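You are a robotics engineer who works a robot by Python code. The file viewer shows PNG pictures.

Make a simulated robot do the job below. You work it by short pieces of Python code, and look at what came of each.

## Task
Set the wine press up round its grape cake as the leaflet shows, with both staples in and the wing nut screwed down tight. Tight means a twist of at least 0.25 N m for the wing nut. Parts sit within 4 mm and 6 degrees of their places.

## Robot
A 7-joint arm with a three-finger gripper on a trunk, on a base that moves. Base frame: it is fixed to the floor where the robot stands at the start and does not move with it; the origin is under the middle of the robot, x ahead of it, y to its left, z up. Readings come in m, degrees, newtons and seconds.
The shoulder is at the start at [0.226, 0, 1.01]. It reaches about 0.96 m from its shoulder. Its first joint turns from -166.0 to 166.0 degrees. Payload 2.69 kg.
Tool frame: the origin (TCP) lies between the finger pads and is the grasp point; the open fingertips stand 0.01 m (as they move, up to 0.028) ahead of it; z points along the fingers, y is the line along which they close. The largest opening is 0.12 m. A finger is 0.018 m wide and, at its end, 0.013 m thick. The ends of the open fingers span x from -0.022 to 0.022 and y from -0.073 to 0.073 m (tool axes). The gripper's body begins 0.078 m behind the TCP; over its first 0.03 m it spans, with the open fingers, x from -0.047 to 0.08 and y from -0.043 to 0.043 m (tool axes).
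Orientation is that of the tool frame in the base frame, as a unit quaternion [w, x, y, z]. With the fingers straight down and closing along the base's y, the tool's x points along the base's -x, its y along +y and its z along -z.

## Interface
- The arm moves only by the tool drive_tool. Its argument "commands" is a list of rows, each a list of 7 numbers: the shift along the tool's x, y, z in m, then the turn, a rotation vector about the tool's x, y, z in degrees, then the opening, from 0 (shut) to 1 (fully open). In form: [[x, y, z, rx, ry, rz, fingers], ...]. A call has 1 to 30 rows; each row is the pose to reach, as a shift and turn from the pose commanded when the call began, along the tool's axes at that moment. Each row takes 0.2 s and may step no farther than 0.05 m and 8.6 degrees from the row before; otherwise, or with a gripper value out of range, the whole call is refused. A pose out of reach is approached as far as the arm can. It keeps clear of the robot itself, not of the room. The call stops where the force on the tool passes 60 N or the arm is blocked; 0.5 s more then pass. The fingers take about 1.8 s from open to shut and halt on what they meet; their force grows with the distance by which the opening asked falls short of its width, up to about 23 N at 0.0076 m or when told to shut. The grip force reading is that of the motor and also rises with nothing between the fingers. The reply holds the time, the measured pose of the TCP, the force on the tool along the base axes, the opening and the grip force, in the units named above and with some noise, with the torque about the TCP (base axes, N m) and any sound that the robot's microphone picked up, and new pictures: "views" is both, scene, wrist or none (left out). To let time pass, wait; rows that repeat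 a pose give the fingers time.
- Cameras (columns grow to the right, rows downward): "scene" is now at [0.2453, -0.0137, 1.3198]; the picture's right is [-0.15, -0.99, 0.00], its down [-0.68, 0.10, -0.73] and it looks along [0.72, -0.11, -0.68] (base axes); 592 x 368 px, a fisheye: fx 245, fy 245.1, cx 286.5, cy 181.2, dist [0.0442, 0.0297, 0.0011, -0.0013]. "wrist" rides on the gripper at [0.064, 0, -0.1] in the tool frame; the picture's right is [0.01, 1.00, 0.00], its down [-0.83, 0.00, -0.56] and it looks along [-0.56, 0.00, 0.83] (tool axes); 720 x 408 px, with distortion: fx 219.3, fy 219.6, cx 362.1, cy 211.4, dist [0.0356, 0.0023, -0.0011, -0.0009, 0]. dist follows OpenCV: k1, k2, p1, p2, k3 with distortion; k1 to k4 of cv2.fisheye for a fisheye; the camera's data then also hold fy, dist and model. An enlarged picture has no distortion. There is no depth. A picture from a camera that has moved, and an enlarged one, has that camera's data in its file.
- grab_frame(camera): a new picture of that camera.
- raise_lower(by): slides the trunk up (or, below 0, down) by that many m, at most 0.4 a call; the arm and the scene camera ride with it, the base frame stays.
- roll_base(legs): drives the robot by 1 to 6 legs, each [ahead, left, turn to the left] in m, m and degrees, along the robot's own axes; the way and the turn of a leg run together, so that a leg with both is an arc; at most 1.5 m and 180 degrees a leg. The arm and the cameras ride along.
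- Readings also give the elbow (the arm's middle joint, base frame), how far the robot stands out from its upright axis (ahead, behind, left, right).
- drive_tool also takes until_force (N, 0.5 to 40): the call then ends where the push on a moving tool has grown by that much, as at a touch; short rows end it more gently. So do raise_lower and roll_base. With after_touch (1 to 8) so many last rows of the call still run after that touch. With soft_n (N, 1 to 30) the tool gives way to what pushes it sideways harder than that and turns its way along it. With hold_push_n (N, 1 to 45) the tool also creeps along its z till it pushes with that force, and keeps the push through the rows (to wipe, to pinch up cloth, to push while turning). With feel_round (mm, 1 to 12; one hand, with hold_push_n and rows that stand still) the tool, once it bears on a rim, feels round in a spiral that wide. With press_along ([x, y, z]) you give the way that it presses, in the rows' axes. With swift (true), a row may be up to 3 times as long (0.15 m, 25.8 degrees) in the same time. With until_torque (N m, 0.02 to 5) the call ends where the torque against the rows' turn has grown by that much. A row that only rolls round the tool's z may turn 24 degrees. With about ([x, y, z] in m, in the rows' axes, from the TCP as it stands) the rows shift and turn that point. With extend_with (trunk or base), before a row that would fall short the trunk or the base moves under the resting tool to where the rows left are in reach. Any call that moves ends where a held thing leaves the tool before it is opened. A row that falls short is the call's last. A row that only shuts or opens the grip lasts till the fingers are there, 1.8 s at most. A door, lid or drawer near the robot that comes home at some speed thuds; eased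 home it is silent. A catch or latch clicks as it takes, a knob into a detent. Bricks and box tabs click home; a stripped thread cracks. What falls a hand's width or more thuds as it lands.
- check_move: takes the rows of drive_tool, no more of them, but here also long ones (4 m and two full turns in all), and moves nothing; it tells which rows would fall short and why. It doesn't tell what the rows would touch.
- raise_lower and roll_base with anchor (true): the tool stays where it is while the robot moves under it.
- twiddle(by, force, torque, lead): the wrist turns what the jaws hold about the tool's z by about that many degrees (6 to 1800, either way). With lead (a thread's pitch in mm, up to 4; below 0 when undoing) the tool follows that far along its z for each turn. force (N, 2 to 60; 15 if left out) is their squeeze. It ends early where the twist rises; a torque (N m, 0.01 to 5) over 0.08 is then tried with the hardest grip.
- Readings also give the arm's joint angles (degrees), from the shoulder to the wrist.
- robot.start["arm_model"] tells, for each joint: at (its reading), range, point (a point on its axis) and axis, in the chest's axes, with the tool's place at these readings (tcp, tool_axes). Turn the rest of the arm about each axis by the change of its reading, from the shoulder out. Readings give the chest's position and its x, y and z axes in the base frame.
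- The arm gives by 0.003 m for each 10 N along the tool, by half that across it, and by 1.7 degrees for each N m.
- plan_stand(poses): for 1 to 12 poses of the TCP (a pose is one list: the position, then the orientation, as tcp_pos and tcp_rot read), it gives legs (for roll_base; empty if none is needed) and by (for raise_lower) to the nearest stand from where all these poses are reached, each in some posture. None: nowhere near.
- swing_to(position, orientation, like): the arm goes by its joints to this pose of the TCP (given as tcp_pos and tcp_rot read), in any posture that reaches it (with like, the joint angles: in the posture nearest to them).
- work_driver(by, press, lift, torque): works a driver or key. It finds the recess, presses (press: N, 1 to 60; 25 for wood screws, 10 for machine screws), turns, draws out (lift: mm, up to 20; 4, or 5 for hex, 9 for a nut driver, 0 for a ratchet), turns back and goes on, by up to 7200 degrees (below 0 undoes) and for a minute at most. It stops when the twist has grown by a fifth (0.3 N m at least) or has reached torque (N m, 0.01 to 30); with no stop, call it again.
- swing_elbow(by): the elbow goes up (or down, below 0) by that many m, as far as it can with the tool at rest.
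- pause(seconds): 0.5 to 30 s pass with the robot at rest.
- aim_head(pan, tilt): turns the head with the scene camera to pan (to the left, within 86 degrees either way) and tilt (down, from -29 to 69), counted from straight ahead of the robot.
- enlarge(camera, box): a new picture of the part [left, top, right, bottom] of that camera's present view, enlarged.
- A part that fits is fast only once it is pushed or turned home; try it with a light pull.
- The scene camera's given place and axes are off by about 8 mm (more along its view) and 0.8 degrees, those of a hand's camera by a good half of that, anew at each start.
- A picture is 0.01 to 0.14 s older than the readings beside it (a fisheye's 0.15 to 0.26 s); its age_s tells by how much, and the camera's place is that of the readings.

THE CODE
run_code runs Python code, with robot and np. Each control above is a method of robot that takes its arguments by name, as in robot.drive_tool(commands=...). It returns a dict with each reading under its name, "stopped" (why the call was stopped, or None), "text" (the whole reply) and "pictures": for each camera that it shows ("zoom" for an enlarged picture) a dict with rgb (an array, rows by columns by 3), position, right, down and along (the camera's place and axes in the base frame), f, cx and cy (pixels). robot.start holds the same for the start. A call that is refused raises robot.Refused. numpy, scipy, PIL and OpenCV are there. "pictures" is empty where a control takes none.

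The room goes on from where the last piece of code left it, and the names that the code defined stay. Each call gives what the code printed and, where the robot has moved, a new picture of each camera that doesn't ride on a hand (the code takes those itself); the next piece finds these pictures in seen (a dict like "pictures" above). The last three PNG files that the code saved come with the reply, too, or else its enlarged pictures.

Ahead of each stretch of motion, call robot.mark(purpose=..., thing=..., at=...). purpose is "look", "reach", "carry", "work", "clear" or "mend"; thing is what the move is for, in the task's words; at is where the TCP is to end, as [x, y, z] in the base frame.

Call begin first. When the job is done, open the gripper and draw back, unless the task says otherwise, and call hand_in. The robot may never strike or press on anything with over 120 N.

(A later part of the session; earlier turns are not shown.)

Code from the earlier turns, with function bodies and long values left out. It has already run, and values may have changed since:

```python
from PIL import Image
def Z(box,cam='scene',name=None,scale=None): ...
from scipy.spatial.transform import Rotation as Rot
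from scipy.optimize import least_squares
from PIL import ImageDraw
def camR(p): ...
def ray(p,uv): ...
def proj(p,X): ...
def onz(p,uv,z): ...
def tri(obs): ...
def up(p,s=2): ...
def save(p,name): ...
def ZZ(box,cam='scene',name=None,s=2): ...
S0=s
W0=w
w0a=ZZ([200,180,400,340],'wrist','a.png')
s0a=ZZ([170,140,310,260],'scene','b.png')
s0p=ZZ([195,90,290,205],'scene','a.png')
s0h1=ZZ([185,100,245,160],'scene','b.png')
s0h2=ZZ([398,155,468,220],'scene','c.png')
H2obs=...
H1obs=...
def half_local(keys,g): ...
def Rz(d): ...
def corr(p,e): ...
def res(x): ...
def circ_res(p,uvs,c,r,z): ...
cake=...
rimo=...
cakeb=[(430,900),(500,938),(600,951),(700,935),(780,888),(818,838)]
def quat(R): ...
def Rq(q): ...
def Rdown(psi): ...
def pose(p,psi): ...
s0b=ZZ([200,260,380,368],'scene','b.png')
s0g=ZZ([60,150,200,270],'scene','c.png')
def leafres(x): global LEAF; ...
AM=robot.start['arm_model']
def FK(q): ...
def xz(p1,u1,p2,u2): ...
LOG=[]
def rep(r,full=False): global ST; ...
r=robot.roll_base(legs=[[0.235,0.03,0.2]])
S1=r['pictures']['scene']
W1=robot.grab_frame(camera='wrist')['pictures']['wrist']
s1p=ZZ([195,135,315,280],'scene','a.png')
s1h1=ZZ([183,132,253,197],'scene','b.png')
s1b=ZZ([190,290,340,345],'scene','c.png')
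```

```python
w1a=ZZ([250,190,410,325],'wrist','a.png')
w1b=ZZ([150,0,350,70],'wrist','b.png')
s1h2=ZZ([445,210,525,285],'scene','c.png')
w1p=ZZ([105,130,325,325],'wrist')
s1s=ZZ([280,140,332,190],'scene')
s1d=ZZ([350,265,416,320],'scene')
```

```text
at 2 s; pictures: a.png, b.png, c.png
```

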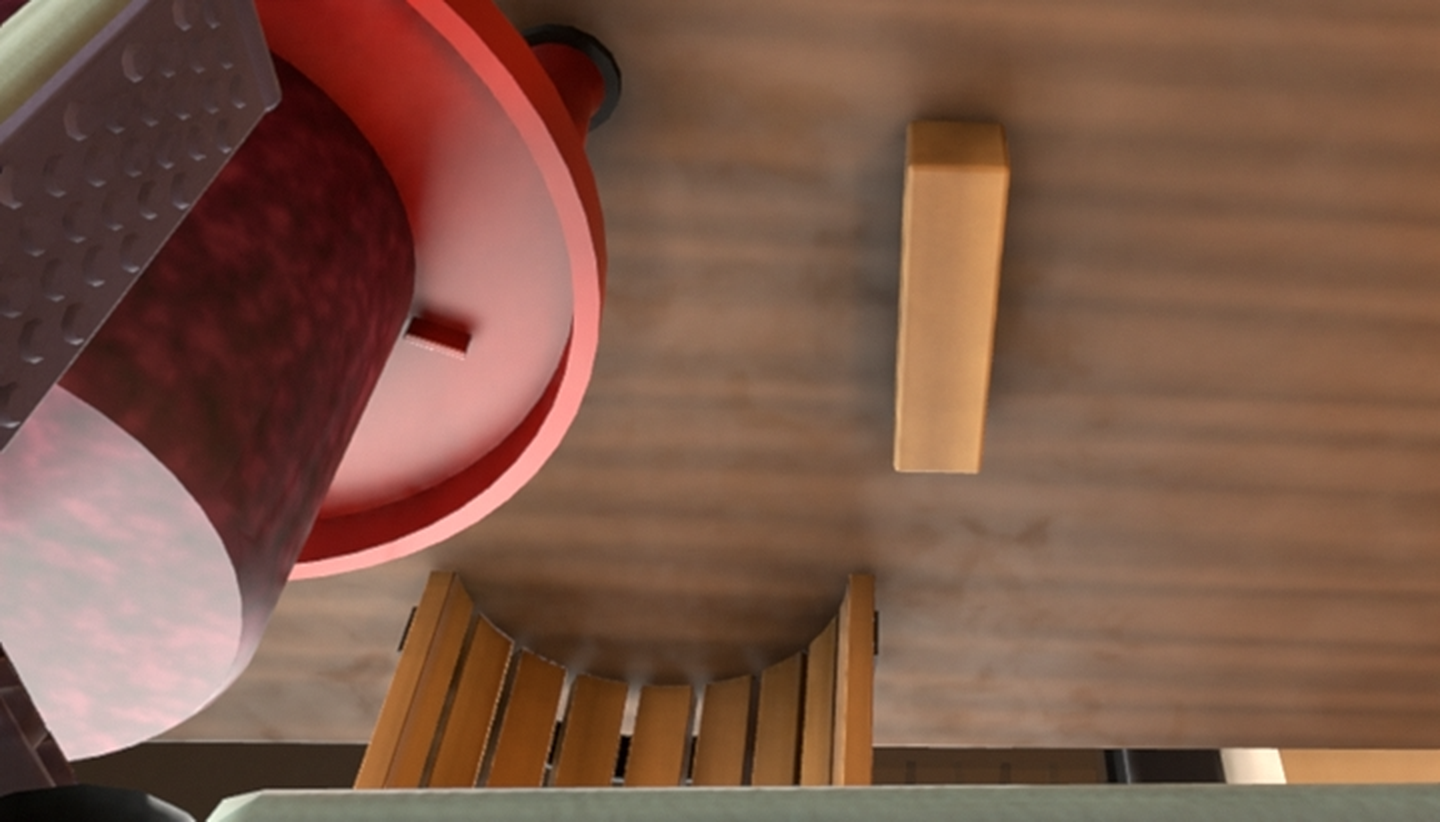

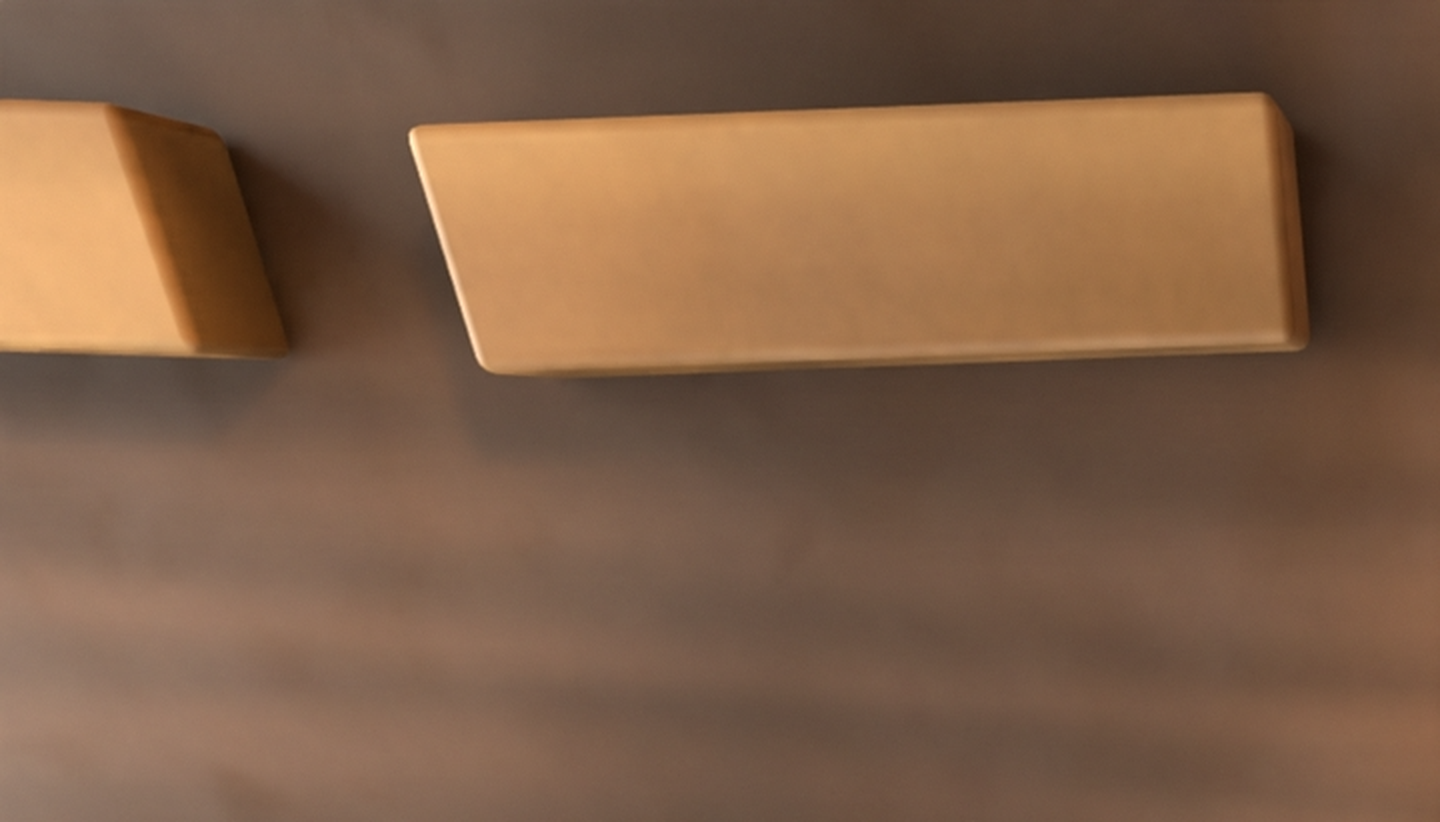

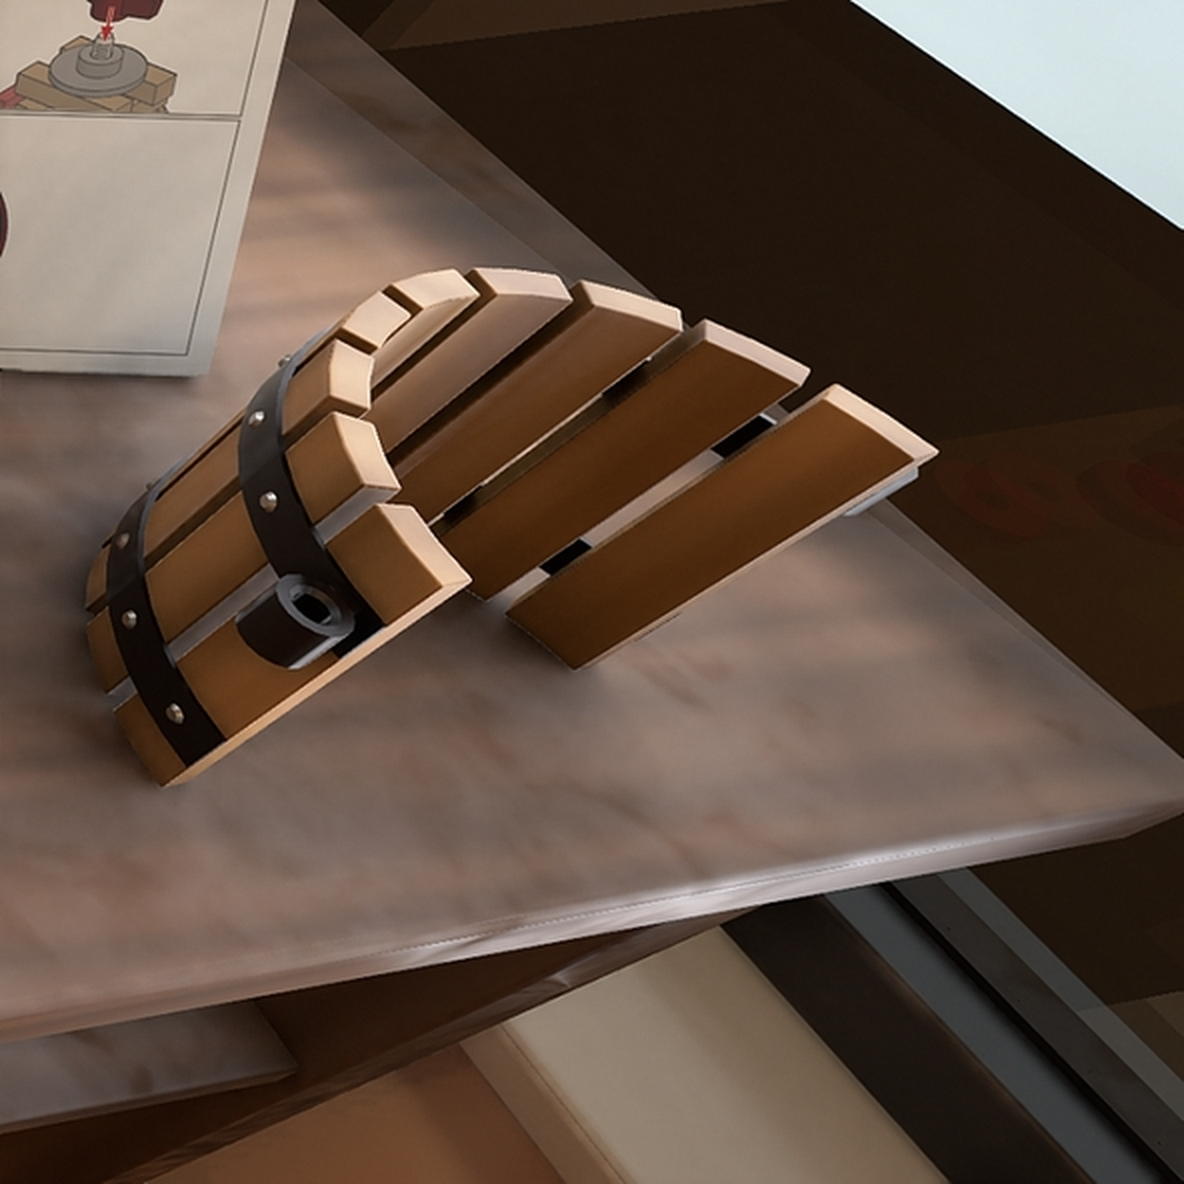

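```python
PAR={};PRI={}
def par(n,v,s):
    v=np.atleast_1d(np.array(v,float));PAR[n]=v.copy();PRI[n]=(v.copy(),np.broadcast_to(np.array(s,float),v.shape).copy())
par('es',np.zeros(6),[.006,.006,.01,.6,.6,.6]);par('ew',np.zeros(6),[.003,.003,.005,.35,.35,.35])
par('zt',.77,.05);par('g',[.072,.0805,.125,4.1,2.1],[.01,.01,.01,2,2])
par('H1',[1.055,.143,0],[.05,.05,10]);par('H2',[.627,-.522,5],[.05,.05,10])
par('A',[.628,.13,90],[.05,.05,10]);par('B',[.625,-.03,88],[.05,.05,10]);par('C',[.92,.24,0],[.05,.05,10]);par('bd',[.12,.026,.022],.01)
par('P',[.845,.038,-24.6],[.05,.05,10])
par('cake',[.0655,.934],.02);par('cakeb',[.068,.835],.02);par('rim',[.115,.85],.02);par('tip',[.006,1.066],.02);par('rib',[.087,.839],.02)
OBS=[]
def isw(p): return p['rgb'].shape[1]%720==0
def cc(p,Q=None):
    Q=Q or PAR; return corr(p,Q['ew'] if isw(p) else Q['es'])
def obs_pts(name,p,fn,uv,sig=1.5):
    uv=np.array(uv,float).reshape(-1,2)
    OBS.append((name,lambda Q:((np.atleast_2d(proj(cc(p,Q),fn(Q)))-uv)/sig).ravel(),sig))
def circ_px(q,uv,c,r):
    P=np.atleast_2d(onz(q,uv,c[2])); d=P-c; d/=np.linalg.norm(d,axis=1)[:,None]
    for it in range(2):
        X=c+d*r; t=np.cross([0,0,1],d); a=np.atleast_2d(proj(q,X)); tt=(np.atleast_2d(proj(q,X+t*1e-4))-a)/1e-4
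        if it==0:
            s=((uv-a)*tt).sum(1)/(tt**2).sum(1); d=d+t*np.clip(s/r,-.3,.3)[:,None]; d/=np.linalg.norm(d,axis=1)[:,None]
    tt/=np.linalg.norm(tt,axis=1)[:,None]; w=uv-a
    return tt[:,0]*w[:,1]-tt[:,1]*w[:,0]
def obs_circ(name,p,fn,uv,sig=1.5):
    uv=np.array(uv,float).reshape(-1,2)
    OBS.append((name,lambda Q:circ_px(cc(p,Q),uv,*fn(Q))/sig,sig))
def pc(k): return lambda Q:(np.array([Q['P'][0],Q['P'][1],Q[k][1]]),Q[k][0])
def place(L,c,z): return np.atleast_2d(L)@Rz(c[2]).T+[c[0],c[1],z]
def obs_half(name,p,h,o,sig=1.5,zk=('zt',0)):
    keys=list(o.keys()); obs_pts(name,p,lambda Q:place(half_local(keys,Q['g']),Q[h],Q[zk[0]][zk[1]]),list(o.values()),sig)
def obs_block(name,p,b,o,sig=2.):
    K=np.array(list(o.keys()),float)*[.5,.5,1]; obs_pts(name,p,lambda Q:place(K*Q['bd'],Q[b],Q['zt'][0]),list(o.values()),sig)
def solve(names=None,obs=None,verbose=True,show=None):
    names=names or list(PAR); obs=obs or OBS
    x0=np.concatenate([PAR[n] for n in names]); m=np.concatenate([PRI[n][0] for n in names]); s=np.concatenate([PRI[n][1] for n in names])
    def un(x):
        Q=dict(PAR);i=0
        for n in names: k=len(PAR[n]);Q[n]=x[i:i+k];i+=k
        return Q
    def rs(y):
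        x=x0+y*s;Q=un(x);return np.concatenate([o[1](Q) for o in obs]+[(x-m)/s])
    f=least_squares(rs,np.zeros(len(x0)),loss='soft_l1',f_scale=2,x_scale='jac',max_nfev=25,diff_step=None)
    Q=un(x0+f.x*s);PAR.update({n:Q[n].copy() for n in names})
    sd=np.sqrt(np.diag(np.linalg.inv(f.jac.T@f.jac)))*s; SD=un(sd)
    if verbose:
        for n in (show or names): print(n,PAR[n],'+-',SD[n])
        print({o[0]:round(float(np.sqrt(np.mean(o[1](PAR)**2))*o[2]),1) for o in obs})
obs_half('s0h1',s0h1,'H1',H1obs,2);obs_half('s0h2',s0h2,'H2',H2obs,2)
obs_half('s1h1',s1h1,'H1',{(0,0,1,1):(153,541),(0,0,0,1):(203,541),(0,1,0,1):(237,473),(0,1,1,1):(192,467),(1,0,1,1):(209,450),(1,0,0,1):(251,456),(1,1,0,1):(316,398),(1,1,1,1):(282,383),
(2,0,1,1):(305,369),(2,0,0,1):(335,385),(2,1,0,1):(422,339),(2,1,1,1):(404,318),(3,0,1,1):(431,308),(3,0,0,1):(448,329),(3,1,0,1):(546,300),(3,1,1,1):(544,277),
(4,0,1,1):(572,272),(4,0,0,1):(575,296),(4,1,0,1):(678,286),(4,1,1,1):(688,262),(5,0,1,1):(715,262),(5,0,0,1):(703,286),(5,1,0,1):(801,297),(5,1,1,1):(823,276),
(6,0,1,1):(847,280),(6,0,0,1):(822,303),(6,1,0,1):(900,333),(6,1,1,1):(934,317),(7,0,1,1):(953,325),(7,0,0,1):(917,343),(7,1,0,1):(969,391),(7,1,1,1):(1012,381),
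(8,0,1,1):(1023,393),(8,0,0,1):(978,405),(8,1,0,1):(999,464),
(0,0,1,0):(326,1022),(0,0,0,0):(370,1020),(0,1,0,0):(398,945),(1,0,0,0):(409,933),(1,1,0,0):(466,871),(2,0,0,0):(484,857),(2,1,0,0):(559,813),(3,0,0,0):(582,802),(3,1,0,0):(669,774),(4,0,0,0):(694,769),(4,1,0,0):(785,760),(5,0,0,0):(809,761),(5,1,0,0):(893,772),(6,0,0,0):(914,777),(6,1,0,0):(984,808)},2)
obs_half('s1h2',s1h2,'H2',{(0,0,1,1):(441,588),(0,0,0,1):(472,580),(0,1,0,1):(412,507),(0,1,1,1):(378,504),(1,0,1,1):(365,487),(1,0,0,1):(401,488),(1,1,0,1):(371,423),(1,1,1,1):(333,411),
(2,0,1,1):(332,394),(2,0,0,1):(370,406),(2,1,0,1):(374,358),(2,1,1,1):(336,337),(3,0,1,1):(341,324),(3,0,0,1):(379,346),(3,1,0,1):(411,315),(3,1,1,1):(379,292),
(4,0,1,1):(394,285),(4,0,0,1):(423,309),(4,1,0,1):(479,296),(4,1,1,1):(456,269),(5,0,1,1):(475,268),(5,1,0,1):(571,301),(5,1,1,1):(559,277),(6,0,1,1):(583,281),(6,0,0,1):(592,305),(6,1,0,1):(681,331),(6,1,1,1):(680,312),
(7,0,1,1):(706,319),(7,0,0,1):(704,339),(7,1,0,1):(799,385),(7,1,1,1):(810,370),(8,0,1,1):(837,384),(8,0,0,1):(824,397),(8,1,0,1):(917,462),(8,1,1,1):(938,453),
(0,0,1,0):(162,786),(0,1,1,0):(113,711),(1,0,1,0):(106,692),(8,1,0,0):(572,669),(8,0,0,0):(506,612)},2)
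obs_half('w1h1',w1a,'H1',{(0,0,1,0):(873,574),(0,0,0,0):(850,574),(8,1,1,0):(432,572),(8,1,0,0):(455,572),(4,0,0,0):(692,685),(4,1,0,0):(642,685),(3,1,0,0):(706,683),(3,0,0,0):(750,675),(5,0,0,0):(629,683),(5,1,0,0):(578,673),(6,0,0,0):(565,669),(6,1,0,0):(523,650),(7,0,0,0):(513,641)},1.5)
# blocks: local x along length. A,B yaw 90: +x = left(+Y), +y = near(-X)
obs_block('s0A',s0a,'A',{(-1,-1,1):(570,806),(1,-1,1):(200,868),(-1,1,1):(574,872),(-1,1,0):(583,910),(1,1,0):(214,976)})
obs_block('w0A',w0a,'A',{(-1,-1,1):(659,227),(1,-1,1):(1023,215),(-1,1,1):(641,160),(-1,1,0):(660,121),(1,1,0):(1021,110)})
obs_block('s0B',s0a,'B',{(1,-1,1):(692,793),(1,1,1):(696,860),(1,1,0):(704,898),(-1,1,1):(1053,815),(-1,1,0):(1053,850),(-1,-1,1):(1040,750)})
obs_block('w0B',w0a,'B',{(1,-1,1):(530,223),(1,1,1):(512,152),(1,1,0):(537,116),(-1,1,1):(128,150),(-1,1,0):(173,111)})
obs_block('s0C',s0a,'C',{(-1,1,1):(117,429),(-1,-1,1):(184,425),(-1,1,0):(133,466),(-1,-1,0):(199,462),(1,1,1):(168,249),(1,-1,1):(228,244)})
obs_block('w0C',w0a,'C',{(-1,1,1):(1166,630),(-1,-1,1):(1103,628),(-1,1,0):(1160,587),(-1,-1,0):(1100,586)})
obs_block('s1A',s1b,'A',{(-1,-1,1):(522,518),(1,-1,1):(97,613),(1,1,1):(86,723),(-1,1,0):(539,642),(1,1,0):(112,746)})
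obs_block('s1B',s1b,'B',{(1,-1,1):(662,498),(-1,-1,1):(1057,434),(-1,1,1):(1082,533),(-1,1,0):(1072,557),(1,1,0):(675,626)})
obs_block('s1C',s1p,'C',{(1,1,1):(51,561),(1,-1,1):(124,554),(1,-1,0):(140,592)})
obs_block('w1C',w1a,'C',{(-1,1,1):(1009,168),(-1,-1,1):(907,165),(-1,1,0):(1002,124),(-1,-1,0):(909,122),(1,1,1):(979,473),(1,-1,1):(895,471)})
obs_block('w1A',w1b,'A',{(-1,1,1):(410,128),(-1,-1,1):(483,371),(1,1,1):(1268,94),(1,-1,0):(1307,348)},4)
obs_block('w1B',w1b,'B',{(1,1,1):(112,104),(1,-1,0):(287,355),(1,1,0):(221,134)},4)
obs_circ('s0cake',s0p,pc('cake'),cake,3);obs_circ('s0rim',s0p,pc('rim'),rimo,3);obs_circ('s0cakeb',s0p,pc('cakeb'),cakeb,3)
obs_circ('s1cake',s1p,pc('cake'),[(383,520),(400,580),(470,642),(580,667),(700,647),(790,590),(840,490),(810,410),(740,355),(650,333),(540,348),(450,394),(400,455)],3)
obs_circ('s1rim',s1p,pc('rim'),[(267,745),(300,860),(400,958),(560,1007),(700,997),(850,930),(960,815),(1003,680),(975,570),(900,487),(350,548),(290,635)],3)
obs_circ('s1cakeb',s1p,pc('cakeb'),[(470,822),(540,867),(625,882),(720,864),(800,814)],3)
obs_circ('w1rim',w1a,pc('rim'),[(600,300),(588,390),(540,470),(450,537),(330,575),(575,180),(520,85)],3)
obs_circ('w1cake',w1a,pc('cake'),[(60,386),(150,450),(220,540),(242,620),(215,695),(140,742)],3)
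tipf=lambda Q:[Q['P'][0],Q['P'][1],Q['tip'][1]]
obs_pts('s0tip',s0h1,tipf,(917,26),3);obs_pts('s1tip',s1h1,tipf,(1101,324),2)
ribf=lambda s:(lambda Q:place([0,s*Q['rib'][0],0],Q['P'],Q['rib'][1]))
obs_pts('s0rib',s0p,ribf(-1),(866,838));obs_pts('s1rib',s1p,ribf(-1),(897,743));obs_pts('w1rib',w1a,ribf(1),(464,356));obs_pts('w0rib',w0a,ribf(-1),(406,661))
import time;t=time.time();solve();print(time.time()-t)
```

```text
es [-0.0085 -0.0006 -0.0092 -0.1346  0.5557  0.8033] +- [0.003  0.0027 0.0042 0.022  0.0184 0.019 ]
ew [-0.0018 -0.0001  0.0019  0.1036  0.4344  0.2787] +- [0.003  0.0027 0.0042 0.0588 0.0893 0.0644]
zt [0.7757] +- [0.0037]
g [0.0718 0.0804 0.1243 4.0987 2.1808] +- [0.0001 0.0001 0.0001 0.0597 0.1288]
H1 [ 1.0458  0.1374 -1.0656] +- [0.0034 0.003  0.0809]
H2 [ 0.6114 -0.5185  3.7367] +- [0.0035 0.003  0.0562]
A [ 0.6195  0.1344 92.2396] +- [0.0034 0.003  0.1369]
B [ 0.6187 -0.0245 89.0491] +- [0.0034 0.003  0.1553]
C [ 0.912   0.2408 -1.7326] +- [0.0034 0.003  0.1712]
bd [0.1187 0.0267 0.0226] +- [0.0002 0.0002 0.0003]
P [  0.8462   0.0379 -25.3676] +- [0.0034 0.003  0.2395]
cake [0.0658 0.9331] +- [0.0002 0.0037]
cakeb [0.0687 0.8326] +- [0.0009 0.0039]
rim [0.1166 0.8475] +- [0.0002 0.0037]
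tip [0.006  1.0683] +- [0.02   0.0037]
rib [0.0858 0.8398] +- [0.0003 0.0037]
{'s0h1': 1.6, 's0h2': 1.7, 's1h1': 1.3, 's1h2': 1.3, 'w1h1': 1.1, 's0A': 0.8, 'w0A': 1.0, 's0B': 1.0, 'w0B': 1.6, 's0C': 1.2, 'w0C': 1.3, 's1A': 1.3, 's1B': 0.9, 's1C': 0.7, 'w1C': 1.1, 'w1A': 2.4, 'w1B': 2.1, 's0cake': 1.7, 's0rim': 2.3, 's0cakeb': 1.5, 's1cake': 1.5, 's1rim': 2.4, 's1cakeb': 0.9, 'w1rim': 2.0, 'w1cake': 1.3, 's0tip': 0.7, 's1tip': 0.3, 's0rib': 0.8, 's1rib': 0.8, 'w1rib': 1.4, 'w0rib': 0.6}
2.7963197231292725
at 2 s; pictures: none, as the robot has not moved
```

```python
def trixy(obs):
    A=np.zeros((2,2));b=np.zeros(2)
    for p,uv in obs:
        q=cc(p);d=ray(q,uv)[:2];d/=np.linalg.norm(d);M=np.eye(2)-np.outer(d,d);A+=M;b+=M@q['position'][:2]
    return np.linalg.solve(A,b)
t3=lambda u,v:((u+.5)/3-.5,(v+.5)/3-.5)
print(trixy([(S0,t3(497,420)),(S1,t3(487,520)),(w1a,(1280,752))]))
print(trixy([(S0,t3(518,418)),(S1,t3(515,518)),(w1a,(1222,752))]))
print(trixy([(S0,t3(556,410)),(S1,t3(555,510)),(w1a,(1105,752))]))
print(onz(cc(w1a),[(1000,747),(250,743)],PAR['zt'][0]))
print(onz(cc(W1),(165/2,605/2),0.79))
# given mount from readings
for p,r in ((W0,robot.start),(W1,LOG[0])):
    Rt=Rq(r['tcp_rot']); print(Rt.T@(p['position']-r['tcp_pos'])); print(Rt.T@camR(p))
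w1f=ZZ([440,140,640,300],'wrist','a.png');w1g=ZZ([110,165,280,300],'wrist','b.png');w1n=ZZ([20,240,130,330],'wrist','c.png')
```

```text
[1.2071 0.3979]
[1.272  0.3886]
[1.295  0.3329]
[[ 1.1587  0.2685  0.7757]
 [ 1.154  -0.0361  0.7757]]
[ 1.0777 -0.3531  0.79  ]
[ 0.0633  0.0017 -0.0999]
[[ 0.0055 -0.8313 -0.5558]
 [ 1.      0.0049  0.0026]
 [ 0.0006 -0.5558  0.8313]]
[ 0.0633  0.0014 -0.1005]
[[ 0.0044 -0.8326 -0.5539]
 [ 1.      0.0035  0.0026]
 [-0.0003 -0.5539  0.8326]]
at 2 s; pictures: a.png, b.png, c.png
```

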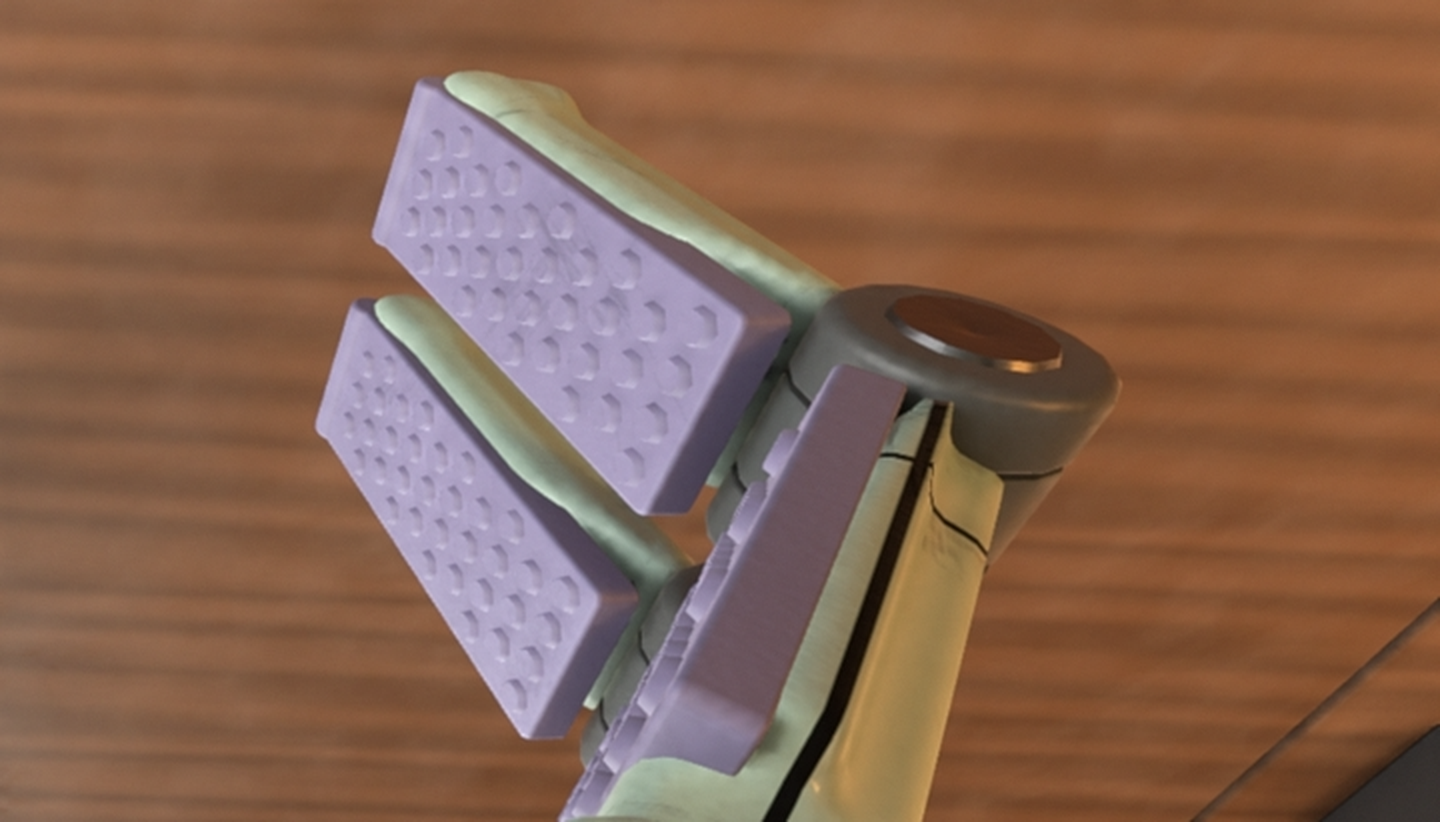

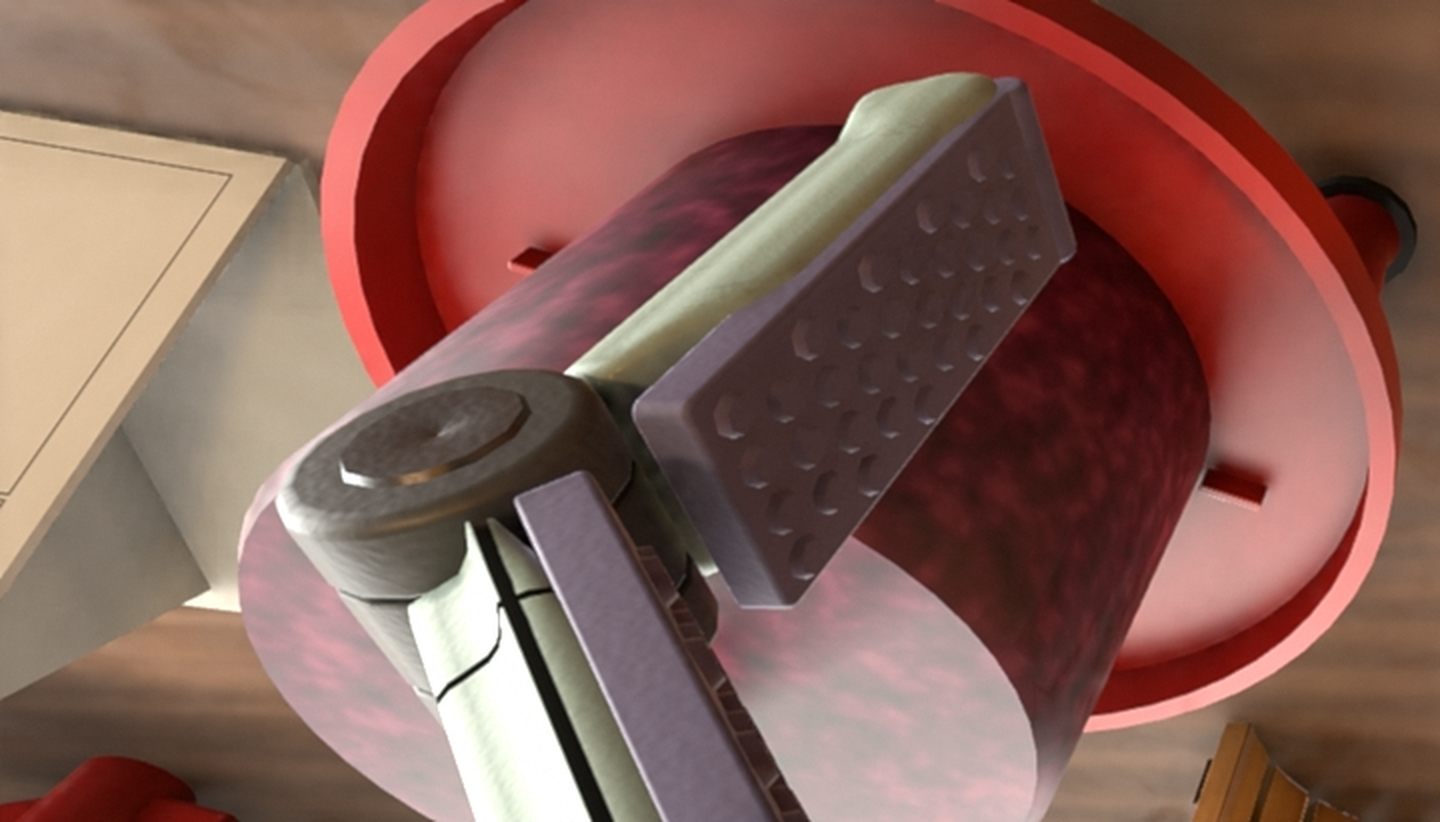

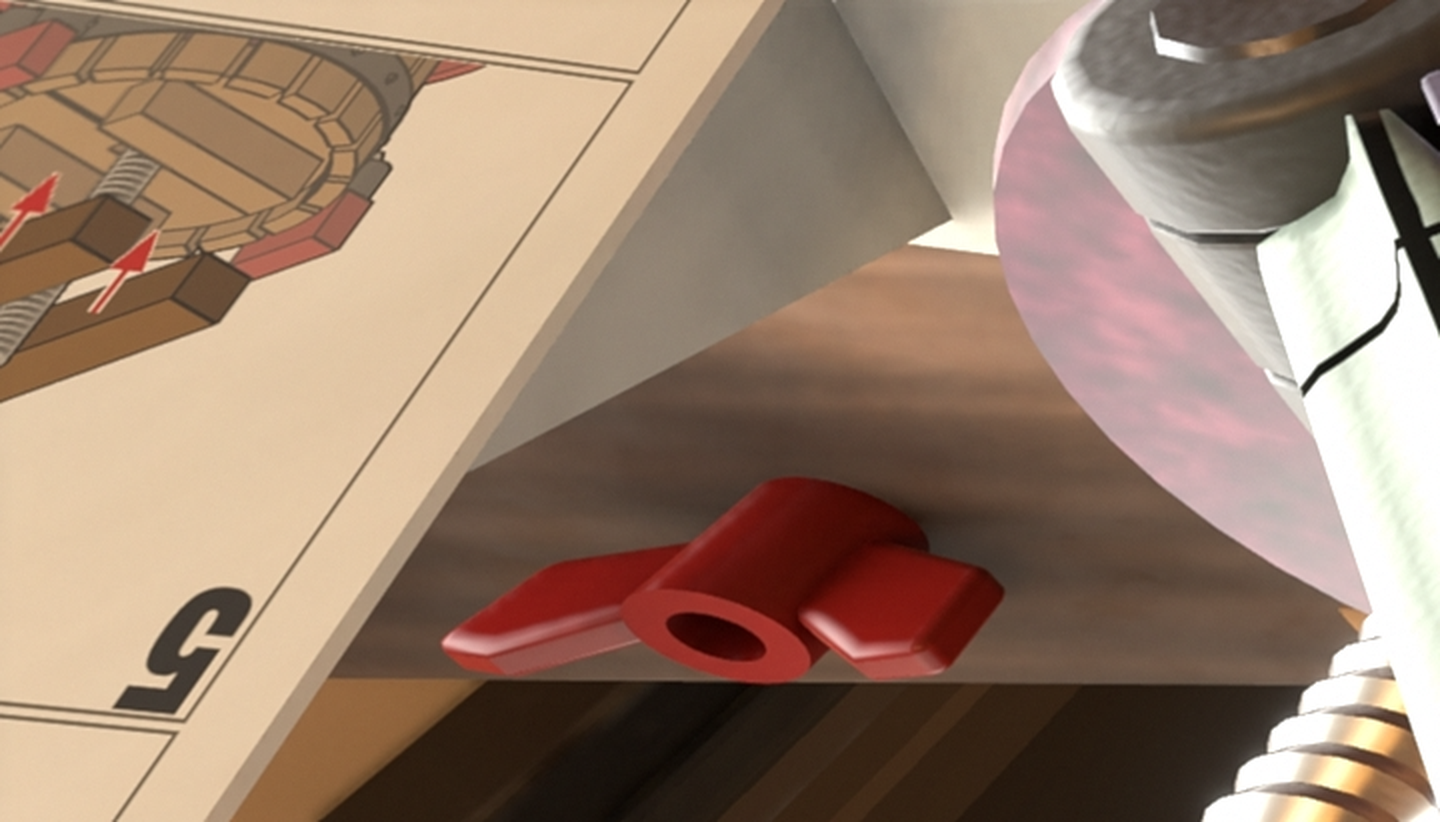

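```python
Rt0=np.array(AM['tool_axes']).T; U_,_,V_=np.linalg.svd(Rt0); Rt0=U_@V_
MR=Rt0.T@camR(W0); MT=np.array([0.0638,0,-0.1])
def toolof(p):
    R=camR(p)@MR.T; return p['position']-R@MT,R
def tool():
    return toolof(robot.grab_frame(camera='wrist')['pictures']['wrist'])
def intool(p,L):
    t,R=toolof(p); return np.atleast_2d(L)@R.T+t
def on_tool_plane(p,uv,ax,val):
    t,R=toolof(p);q=cc(p);o=R.T@(q['position']-t);d=np.atleast_2d(ray(q,uv))@R
    return o+d*((val-o[ax])/d[:,ax])[:,None]
print(on_tool_plane(w1f,[(417,80),(372,238),(355,300),(316,428),(746,318),(643,514),(600,595),(524,738)],1,0.06))
print(on_tool_plane(w1g,[(1026,82),(1076,252),(690,408),(792,606)],1,-0.06))
print(tool())
from scipy.interpolate import PchipInterpolator
def yawof(R): return np.degrees(np.arctan2(R[1,0],R[0,0]))
def Rpose(psi,tilt=(0,0)): return Rot.from_rotvec(np.radians([tilt[0],tilt[1],0])).as_matrix()@Rdown(psi)
CMD={}
def sync(psi_ref=None):
    t,R=tool(); z=R[:,2]; ax=np.cross([0,0,-1],z); n=np.linalg.norm(ax); rv=ax/n*np.arcsin(n) if n>1e-9 else ax
    psi=yawof(Rot.from_rotvec(-rv).as_matrix()@R); ref=psi_ref if psi_ref is not None else CMD['v'][3]
    psi+=360*round((ref-psi)/360)
    return np.r_[t,psi,np.degrees(rv[:2])]
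CMD['v']=sync(180);CMD['g']=1.0
def mkrows(way,speed=0.2,rot=38,ease=True):
    # way: list of (x,y,z,psi,tx,ty,grip)
    W=np.array([list(CMD['v'])+[CMD['g']]]+[list(w) for w in way],float)
    seg=np.maximum(np.maximum(np.linalg.norm(np.diff(W[:,:3],axis=0),axis=1)/speed,np.linalg.norm(np.diff(W[:,3:6],axis=0),axis=1)/rot),1e-3)
    s=np.r_[0,np.cumsum(seg)]; f=PchipInterpolator(s,W)
    ss=np.linspace(0,s[-1],800);D=f(ss)
    dt=np.maximum(np.maximum(np.linalg.norm(np.diff(D[:,:3],axis=0),axis=1)/speed,np.linalg.norm(np.diff(D[:,3:6],axis=0),axis=1)/rot),1e-7)
    T=np.r_[0,np.cumsum(dt)]
    n=max(1,int(np.ceil(T[-1]/0.2+(1.2 if ease and T[-1]>0.2 else 0))))
    w=np.ones(n)
    if ease and n>=3: w[0]=.5;w[-1]=.4;w[-2]=.9
    tt=np.cumsum(w)/w.sum()*T[-1]
    return f(np.interp(tt,T,ss))
def relrows(V):
    p0=CMD['v'][:3];R0=Rpose(CMD['v'][3],CMD['v'][4:6]);rows=[]
    for v in V:
        rv=np.degrees(Rot.from_matrix(R0.T@Rpose(v[3],v[4:6])).as_rotvec())
        rows.append([float(x) for x in np.r_[R0.T@(v[:3]-p0),rv,np.clip(v[6],0,1)]])
    return rows
def run(V,quiet=False,**kw):
    V=np.array(V,float)
    while len(V):
        n=min(30,len(V))
        while abs(V[n-1,3]-CMD['v'][3])>178: n-=1
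        r=robot.drive_tool(commands=relrows(V[:n]),**kw)
        CMD['v']=V[n-1,:6].copy();CMD['g']=V[n-1,6];V=V[n:]
        rep(r)
        m=sync();print('   cmd',CMD['v'],'meas',m)
        if r['stopped']:
            CMD['v']=m;print('STOPPED',r['stopped']);break
    return r
def go(way,speed=0.2,rot=38,**kw): return run(mkrows(way,speed,rot),**kw)
def chk(way):
    V=mkrows(way)
    if len(V)>30: V=V[np.unique(np.linspace(0,len(V)-1,30).round().astype(int))]
    r=robot.check_move(commands=relrows(V));print(len(V),r['text']);return r
def grip(g,n=1,**kw): return run([list(CMD['v'])+[g]]*n,**kw)
g1=place([0.0761,0,0],PAR['H1'],0)[0];print(g1)
r=chk([(0.93,0.24,1.0,135,0,0,.6),(g1[0]-0.01,g1[1]+.005,0.975,89,0,0,.3),(g1[0],g1[1],0.908,89,0,0,.3)]);print(r.keys())
```

```text
[[ 0.0225  0.06    0.0163]
 [ 0.0044  0.06    0.0159]
 [-0.0035  0.06    0.0156]
 [-0.0222  0.06    0.0158]
 [ 0.0237  0.06   -0.0336]
 [ 0.0064  0.06   -0.0335]
 [-0.0021  0.06   -0.0335]
 [-0.0197  0.06   -0.0333]]
[[ 0.0123 -0.06    0.0095]
 [-0.0051 -0.06    0.0093]
 [ 0.0134 -0.06   -0.0368]
 [-0.0028 -0.06   -0.037 ]]
(array([0.7057, 0.228 , 0.9988]), array([[-1.    , -0.0036, -0.0008],
       [-0.0036,  1.    ,  0.0004],
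       [ 0.0008,  0.0004, -1.    ]]))
[1.1219 0.1359 0.    ]
16 would fall short: row 5, 6, 7, 8, 9, 10, 11, 12, 13, 14, 15, 16 (row 5: joint 6, 7 at its end (1 is at the shoulder); short by 0.035 m and 8.0 degrees; another posture of the arm reaches the last pose; with extend_with the robot looks for a place from which the rows are in reach)
dict_keys(['stopped', 'text', 'would fall short', 'pictures'])
at 2 s; pictures: scene
```

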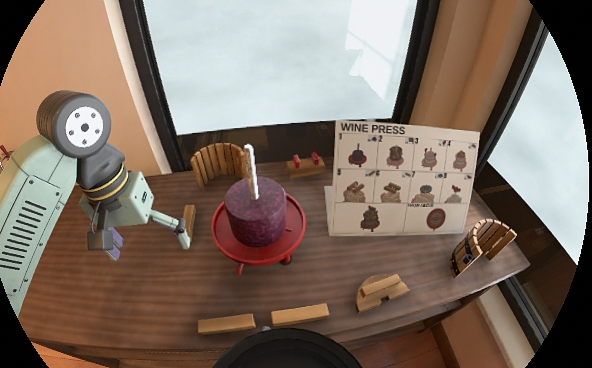

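```python
CMD['v']=sync(-180)
g1=place([0.0744,0,0],PAR['H1'],0)[0];print(g1)
way=[(0.93,0.22,1.0,-135,0,0,.65),(g1[0]-0.008,g1[1]+.003,0.965,-91,0,0,.35)]
r=chk(way+[(g1[0],g1[1],0.908,-91,0,0,.3),(g1[0]-.01,g1[1],0.96,-91,0,0,.3),(1.05,0.06,1.0,-105,0,0,.3),(0.99,-0.03,1.0,-115,0,0,.3),(0.914,0.006,0.97,-115,0,0,.3)])
```

```text
[1.1202 0.136  0.    ]
24 every row is in reach
at 2 s; pictures: scene
```

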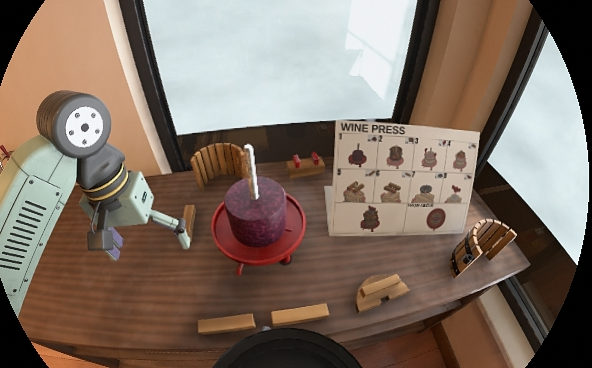

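```python
robot.mark(purpose='reach',thing='far basket half',at=[float(g1[0]),float(g1[1]),0.908])
r=go(way)
def WP(name=None):
    p=robot.grab_frame(camera='wrist')['pictures']['wrist']; p=up(p)
    if name: save(p,name)
    return p
W2=WP('a.png')
def boxof(cam,X,m=8):
    p=cc(robot.grab_frame(camera=cam)['pictures'][cam]);uv=np.atleast_2d(proj(p,X));H_,W_=p['rgb'].shape[:2]
    return [max(0,uv[:,0].min()-m),max(0,uv[:,1].min()-m),min(W_,uv[:,0].max()+m),min(H_,uv[:,1].max()+m)]
allk=[(i,e,o,t) for i in range(9) for e in (0,1) for o in (0,1) for t in (0,1)]
w2=ZZ(boxof('wrist',place(half_local(allk,PAR['g']),PAR['H1'],PAR['zt'][0]),25),'wrist','b.png')
```

```text
time: 5.2 | tcp_pos: [1.1116, 0.1411, 0.9641] | tcp_rot: [-0.004, -0.701, 0.713, 0.0] | force: [0.8, 0.8, 0.2] | ft_torque: [0.02, 0.04, 0.0] | grip_width: 0.0422 | gripper_force: 0.0 | joint angles: [-32.9, 110.3, 96.9, 45.6, 70.4, 99.6, 78.1] | elbow: [0.7627, 0.1872, 1.1295] | joints allow a turn about the tool's z of: [90.0, -260.0] | trunk travel left (down, up): [-0.587, 0.026] | robot x, y, heading: [0.237, 0.0319, 0.1] | chest position: [0.3584, 0.031, 1.0106]
   cmd [  1.1122   0.139    0.965  -91.       0.       0.    ] meas [  1.1133   0.1389   0.9643 -91.0586  -0.0996   0.3055]
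at 5 s; pictures: scene, a.png, b.png
```

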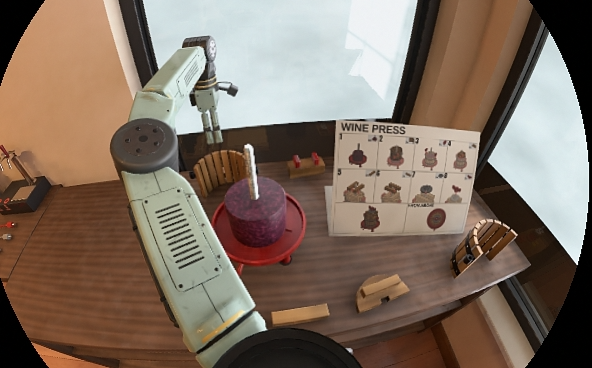

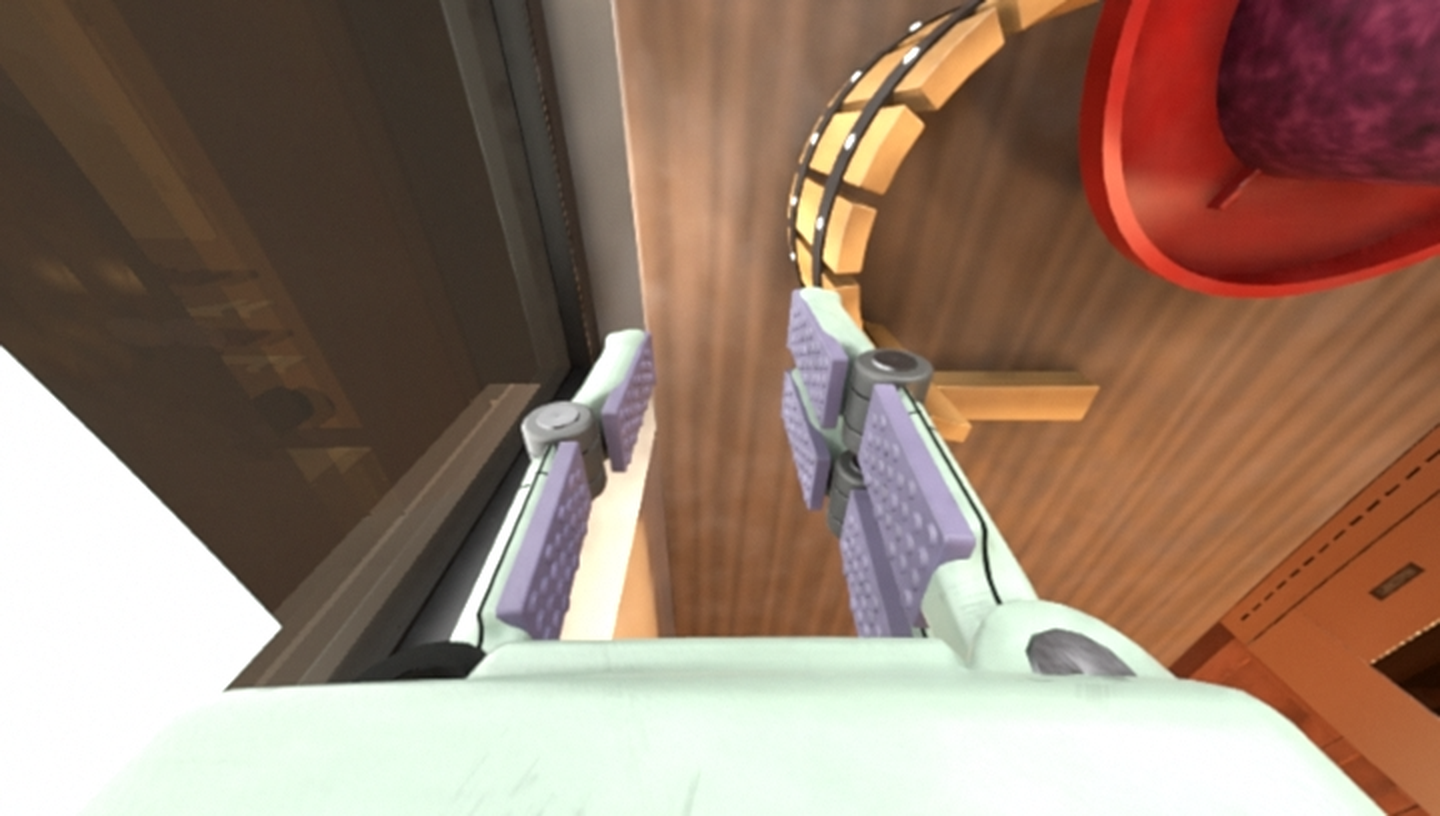

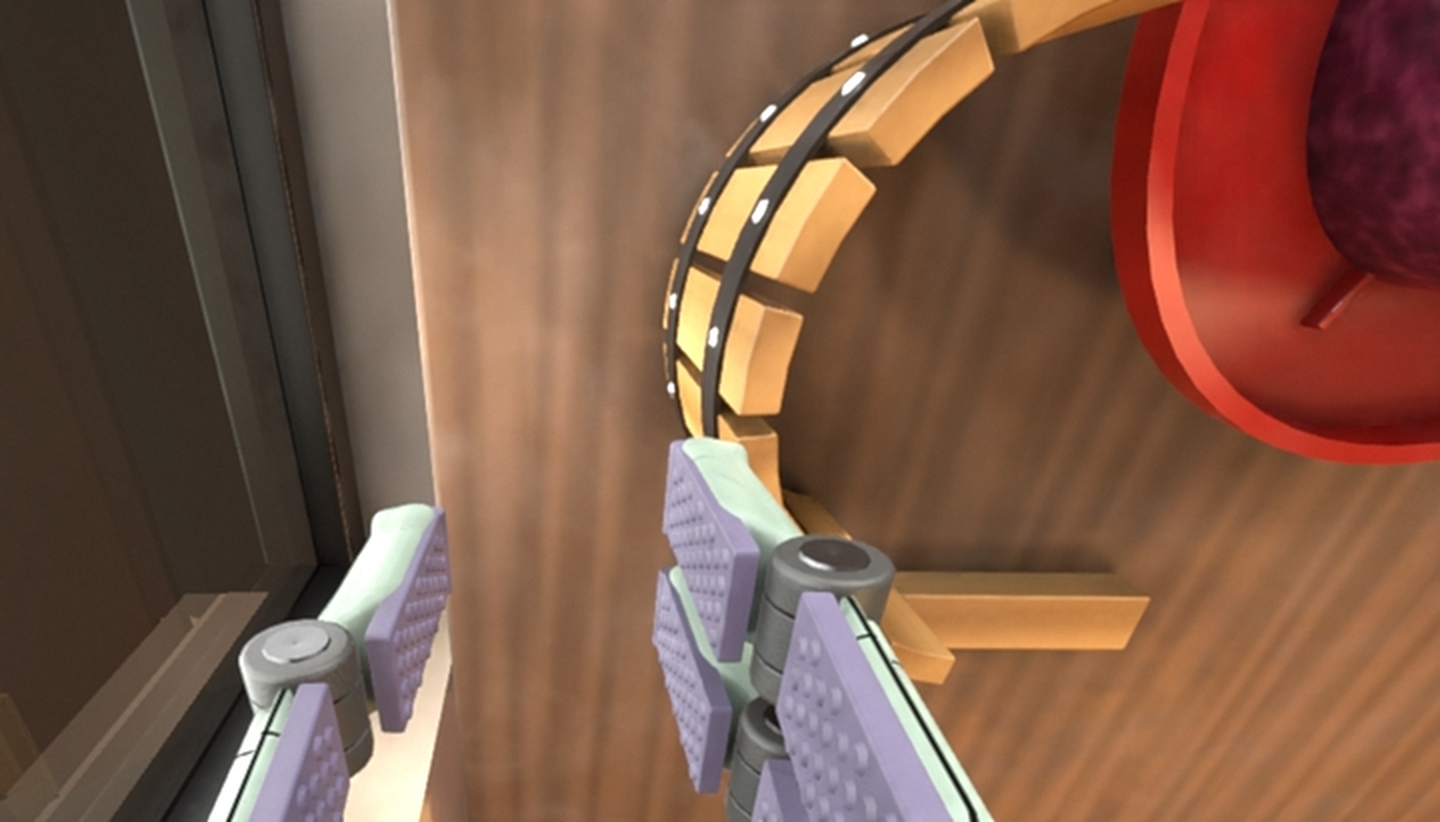

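```python
def overlay(p,name,pts=(),lines=(),r=2.5):
    im=Image.fromarray(p['rgb']);d=ImageDraw.Draw(im);q=cc(p)
    for P in pts:
        for u,v in np.atleast_2d(proj(q,P)): d.ellipse([u-r,v-r,u+r,v+r],outline=(0,255,0))
    for L in lines:
        L=np.array(L)
        if ((L-q['position'])@q['along']).min()<0.01: continue
        d.line([tuple(x) for x in proj(q,L)],fill=(0,255,255),width=1)
    im.save(name)
def circle(c,r,n=72):
    a=np.linspace(0,2*np.pi,n+1);return np.c_[c[0]+r*np.cos(a),c[1]+r*np.sin(a),np.full(n+1,c[2])]
HP=place(half_local(allk,PAR['g']),PAR['H1'],PAR['zt'][0])
def pcirc(): return [circle(*pc(k)(PAR)) for k in ('cake','rim','cakeb','tip')]
overlay(w2,'a.png',[HP],pcirc())
s2p=ZZ([180,90,315,280],'scene');overlay(s2p,'b.png',[HP],pcirc())
print(s2p['position'],s2p['along'],s1p['position'],s1p['along'],w2['position'],w2['age_s'])
```

```text
[0.4777 0.0183 1.3196] [ 0.7211 -0.1078 -0.6844] [0.4775 0.0181 1.3197] [ 0.7208 -0.1079 -0.6847] [1.1127 0.0753 1.0644] 0.039
at 5 s; pictures: a.png, b.png
```

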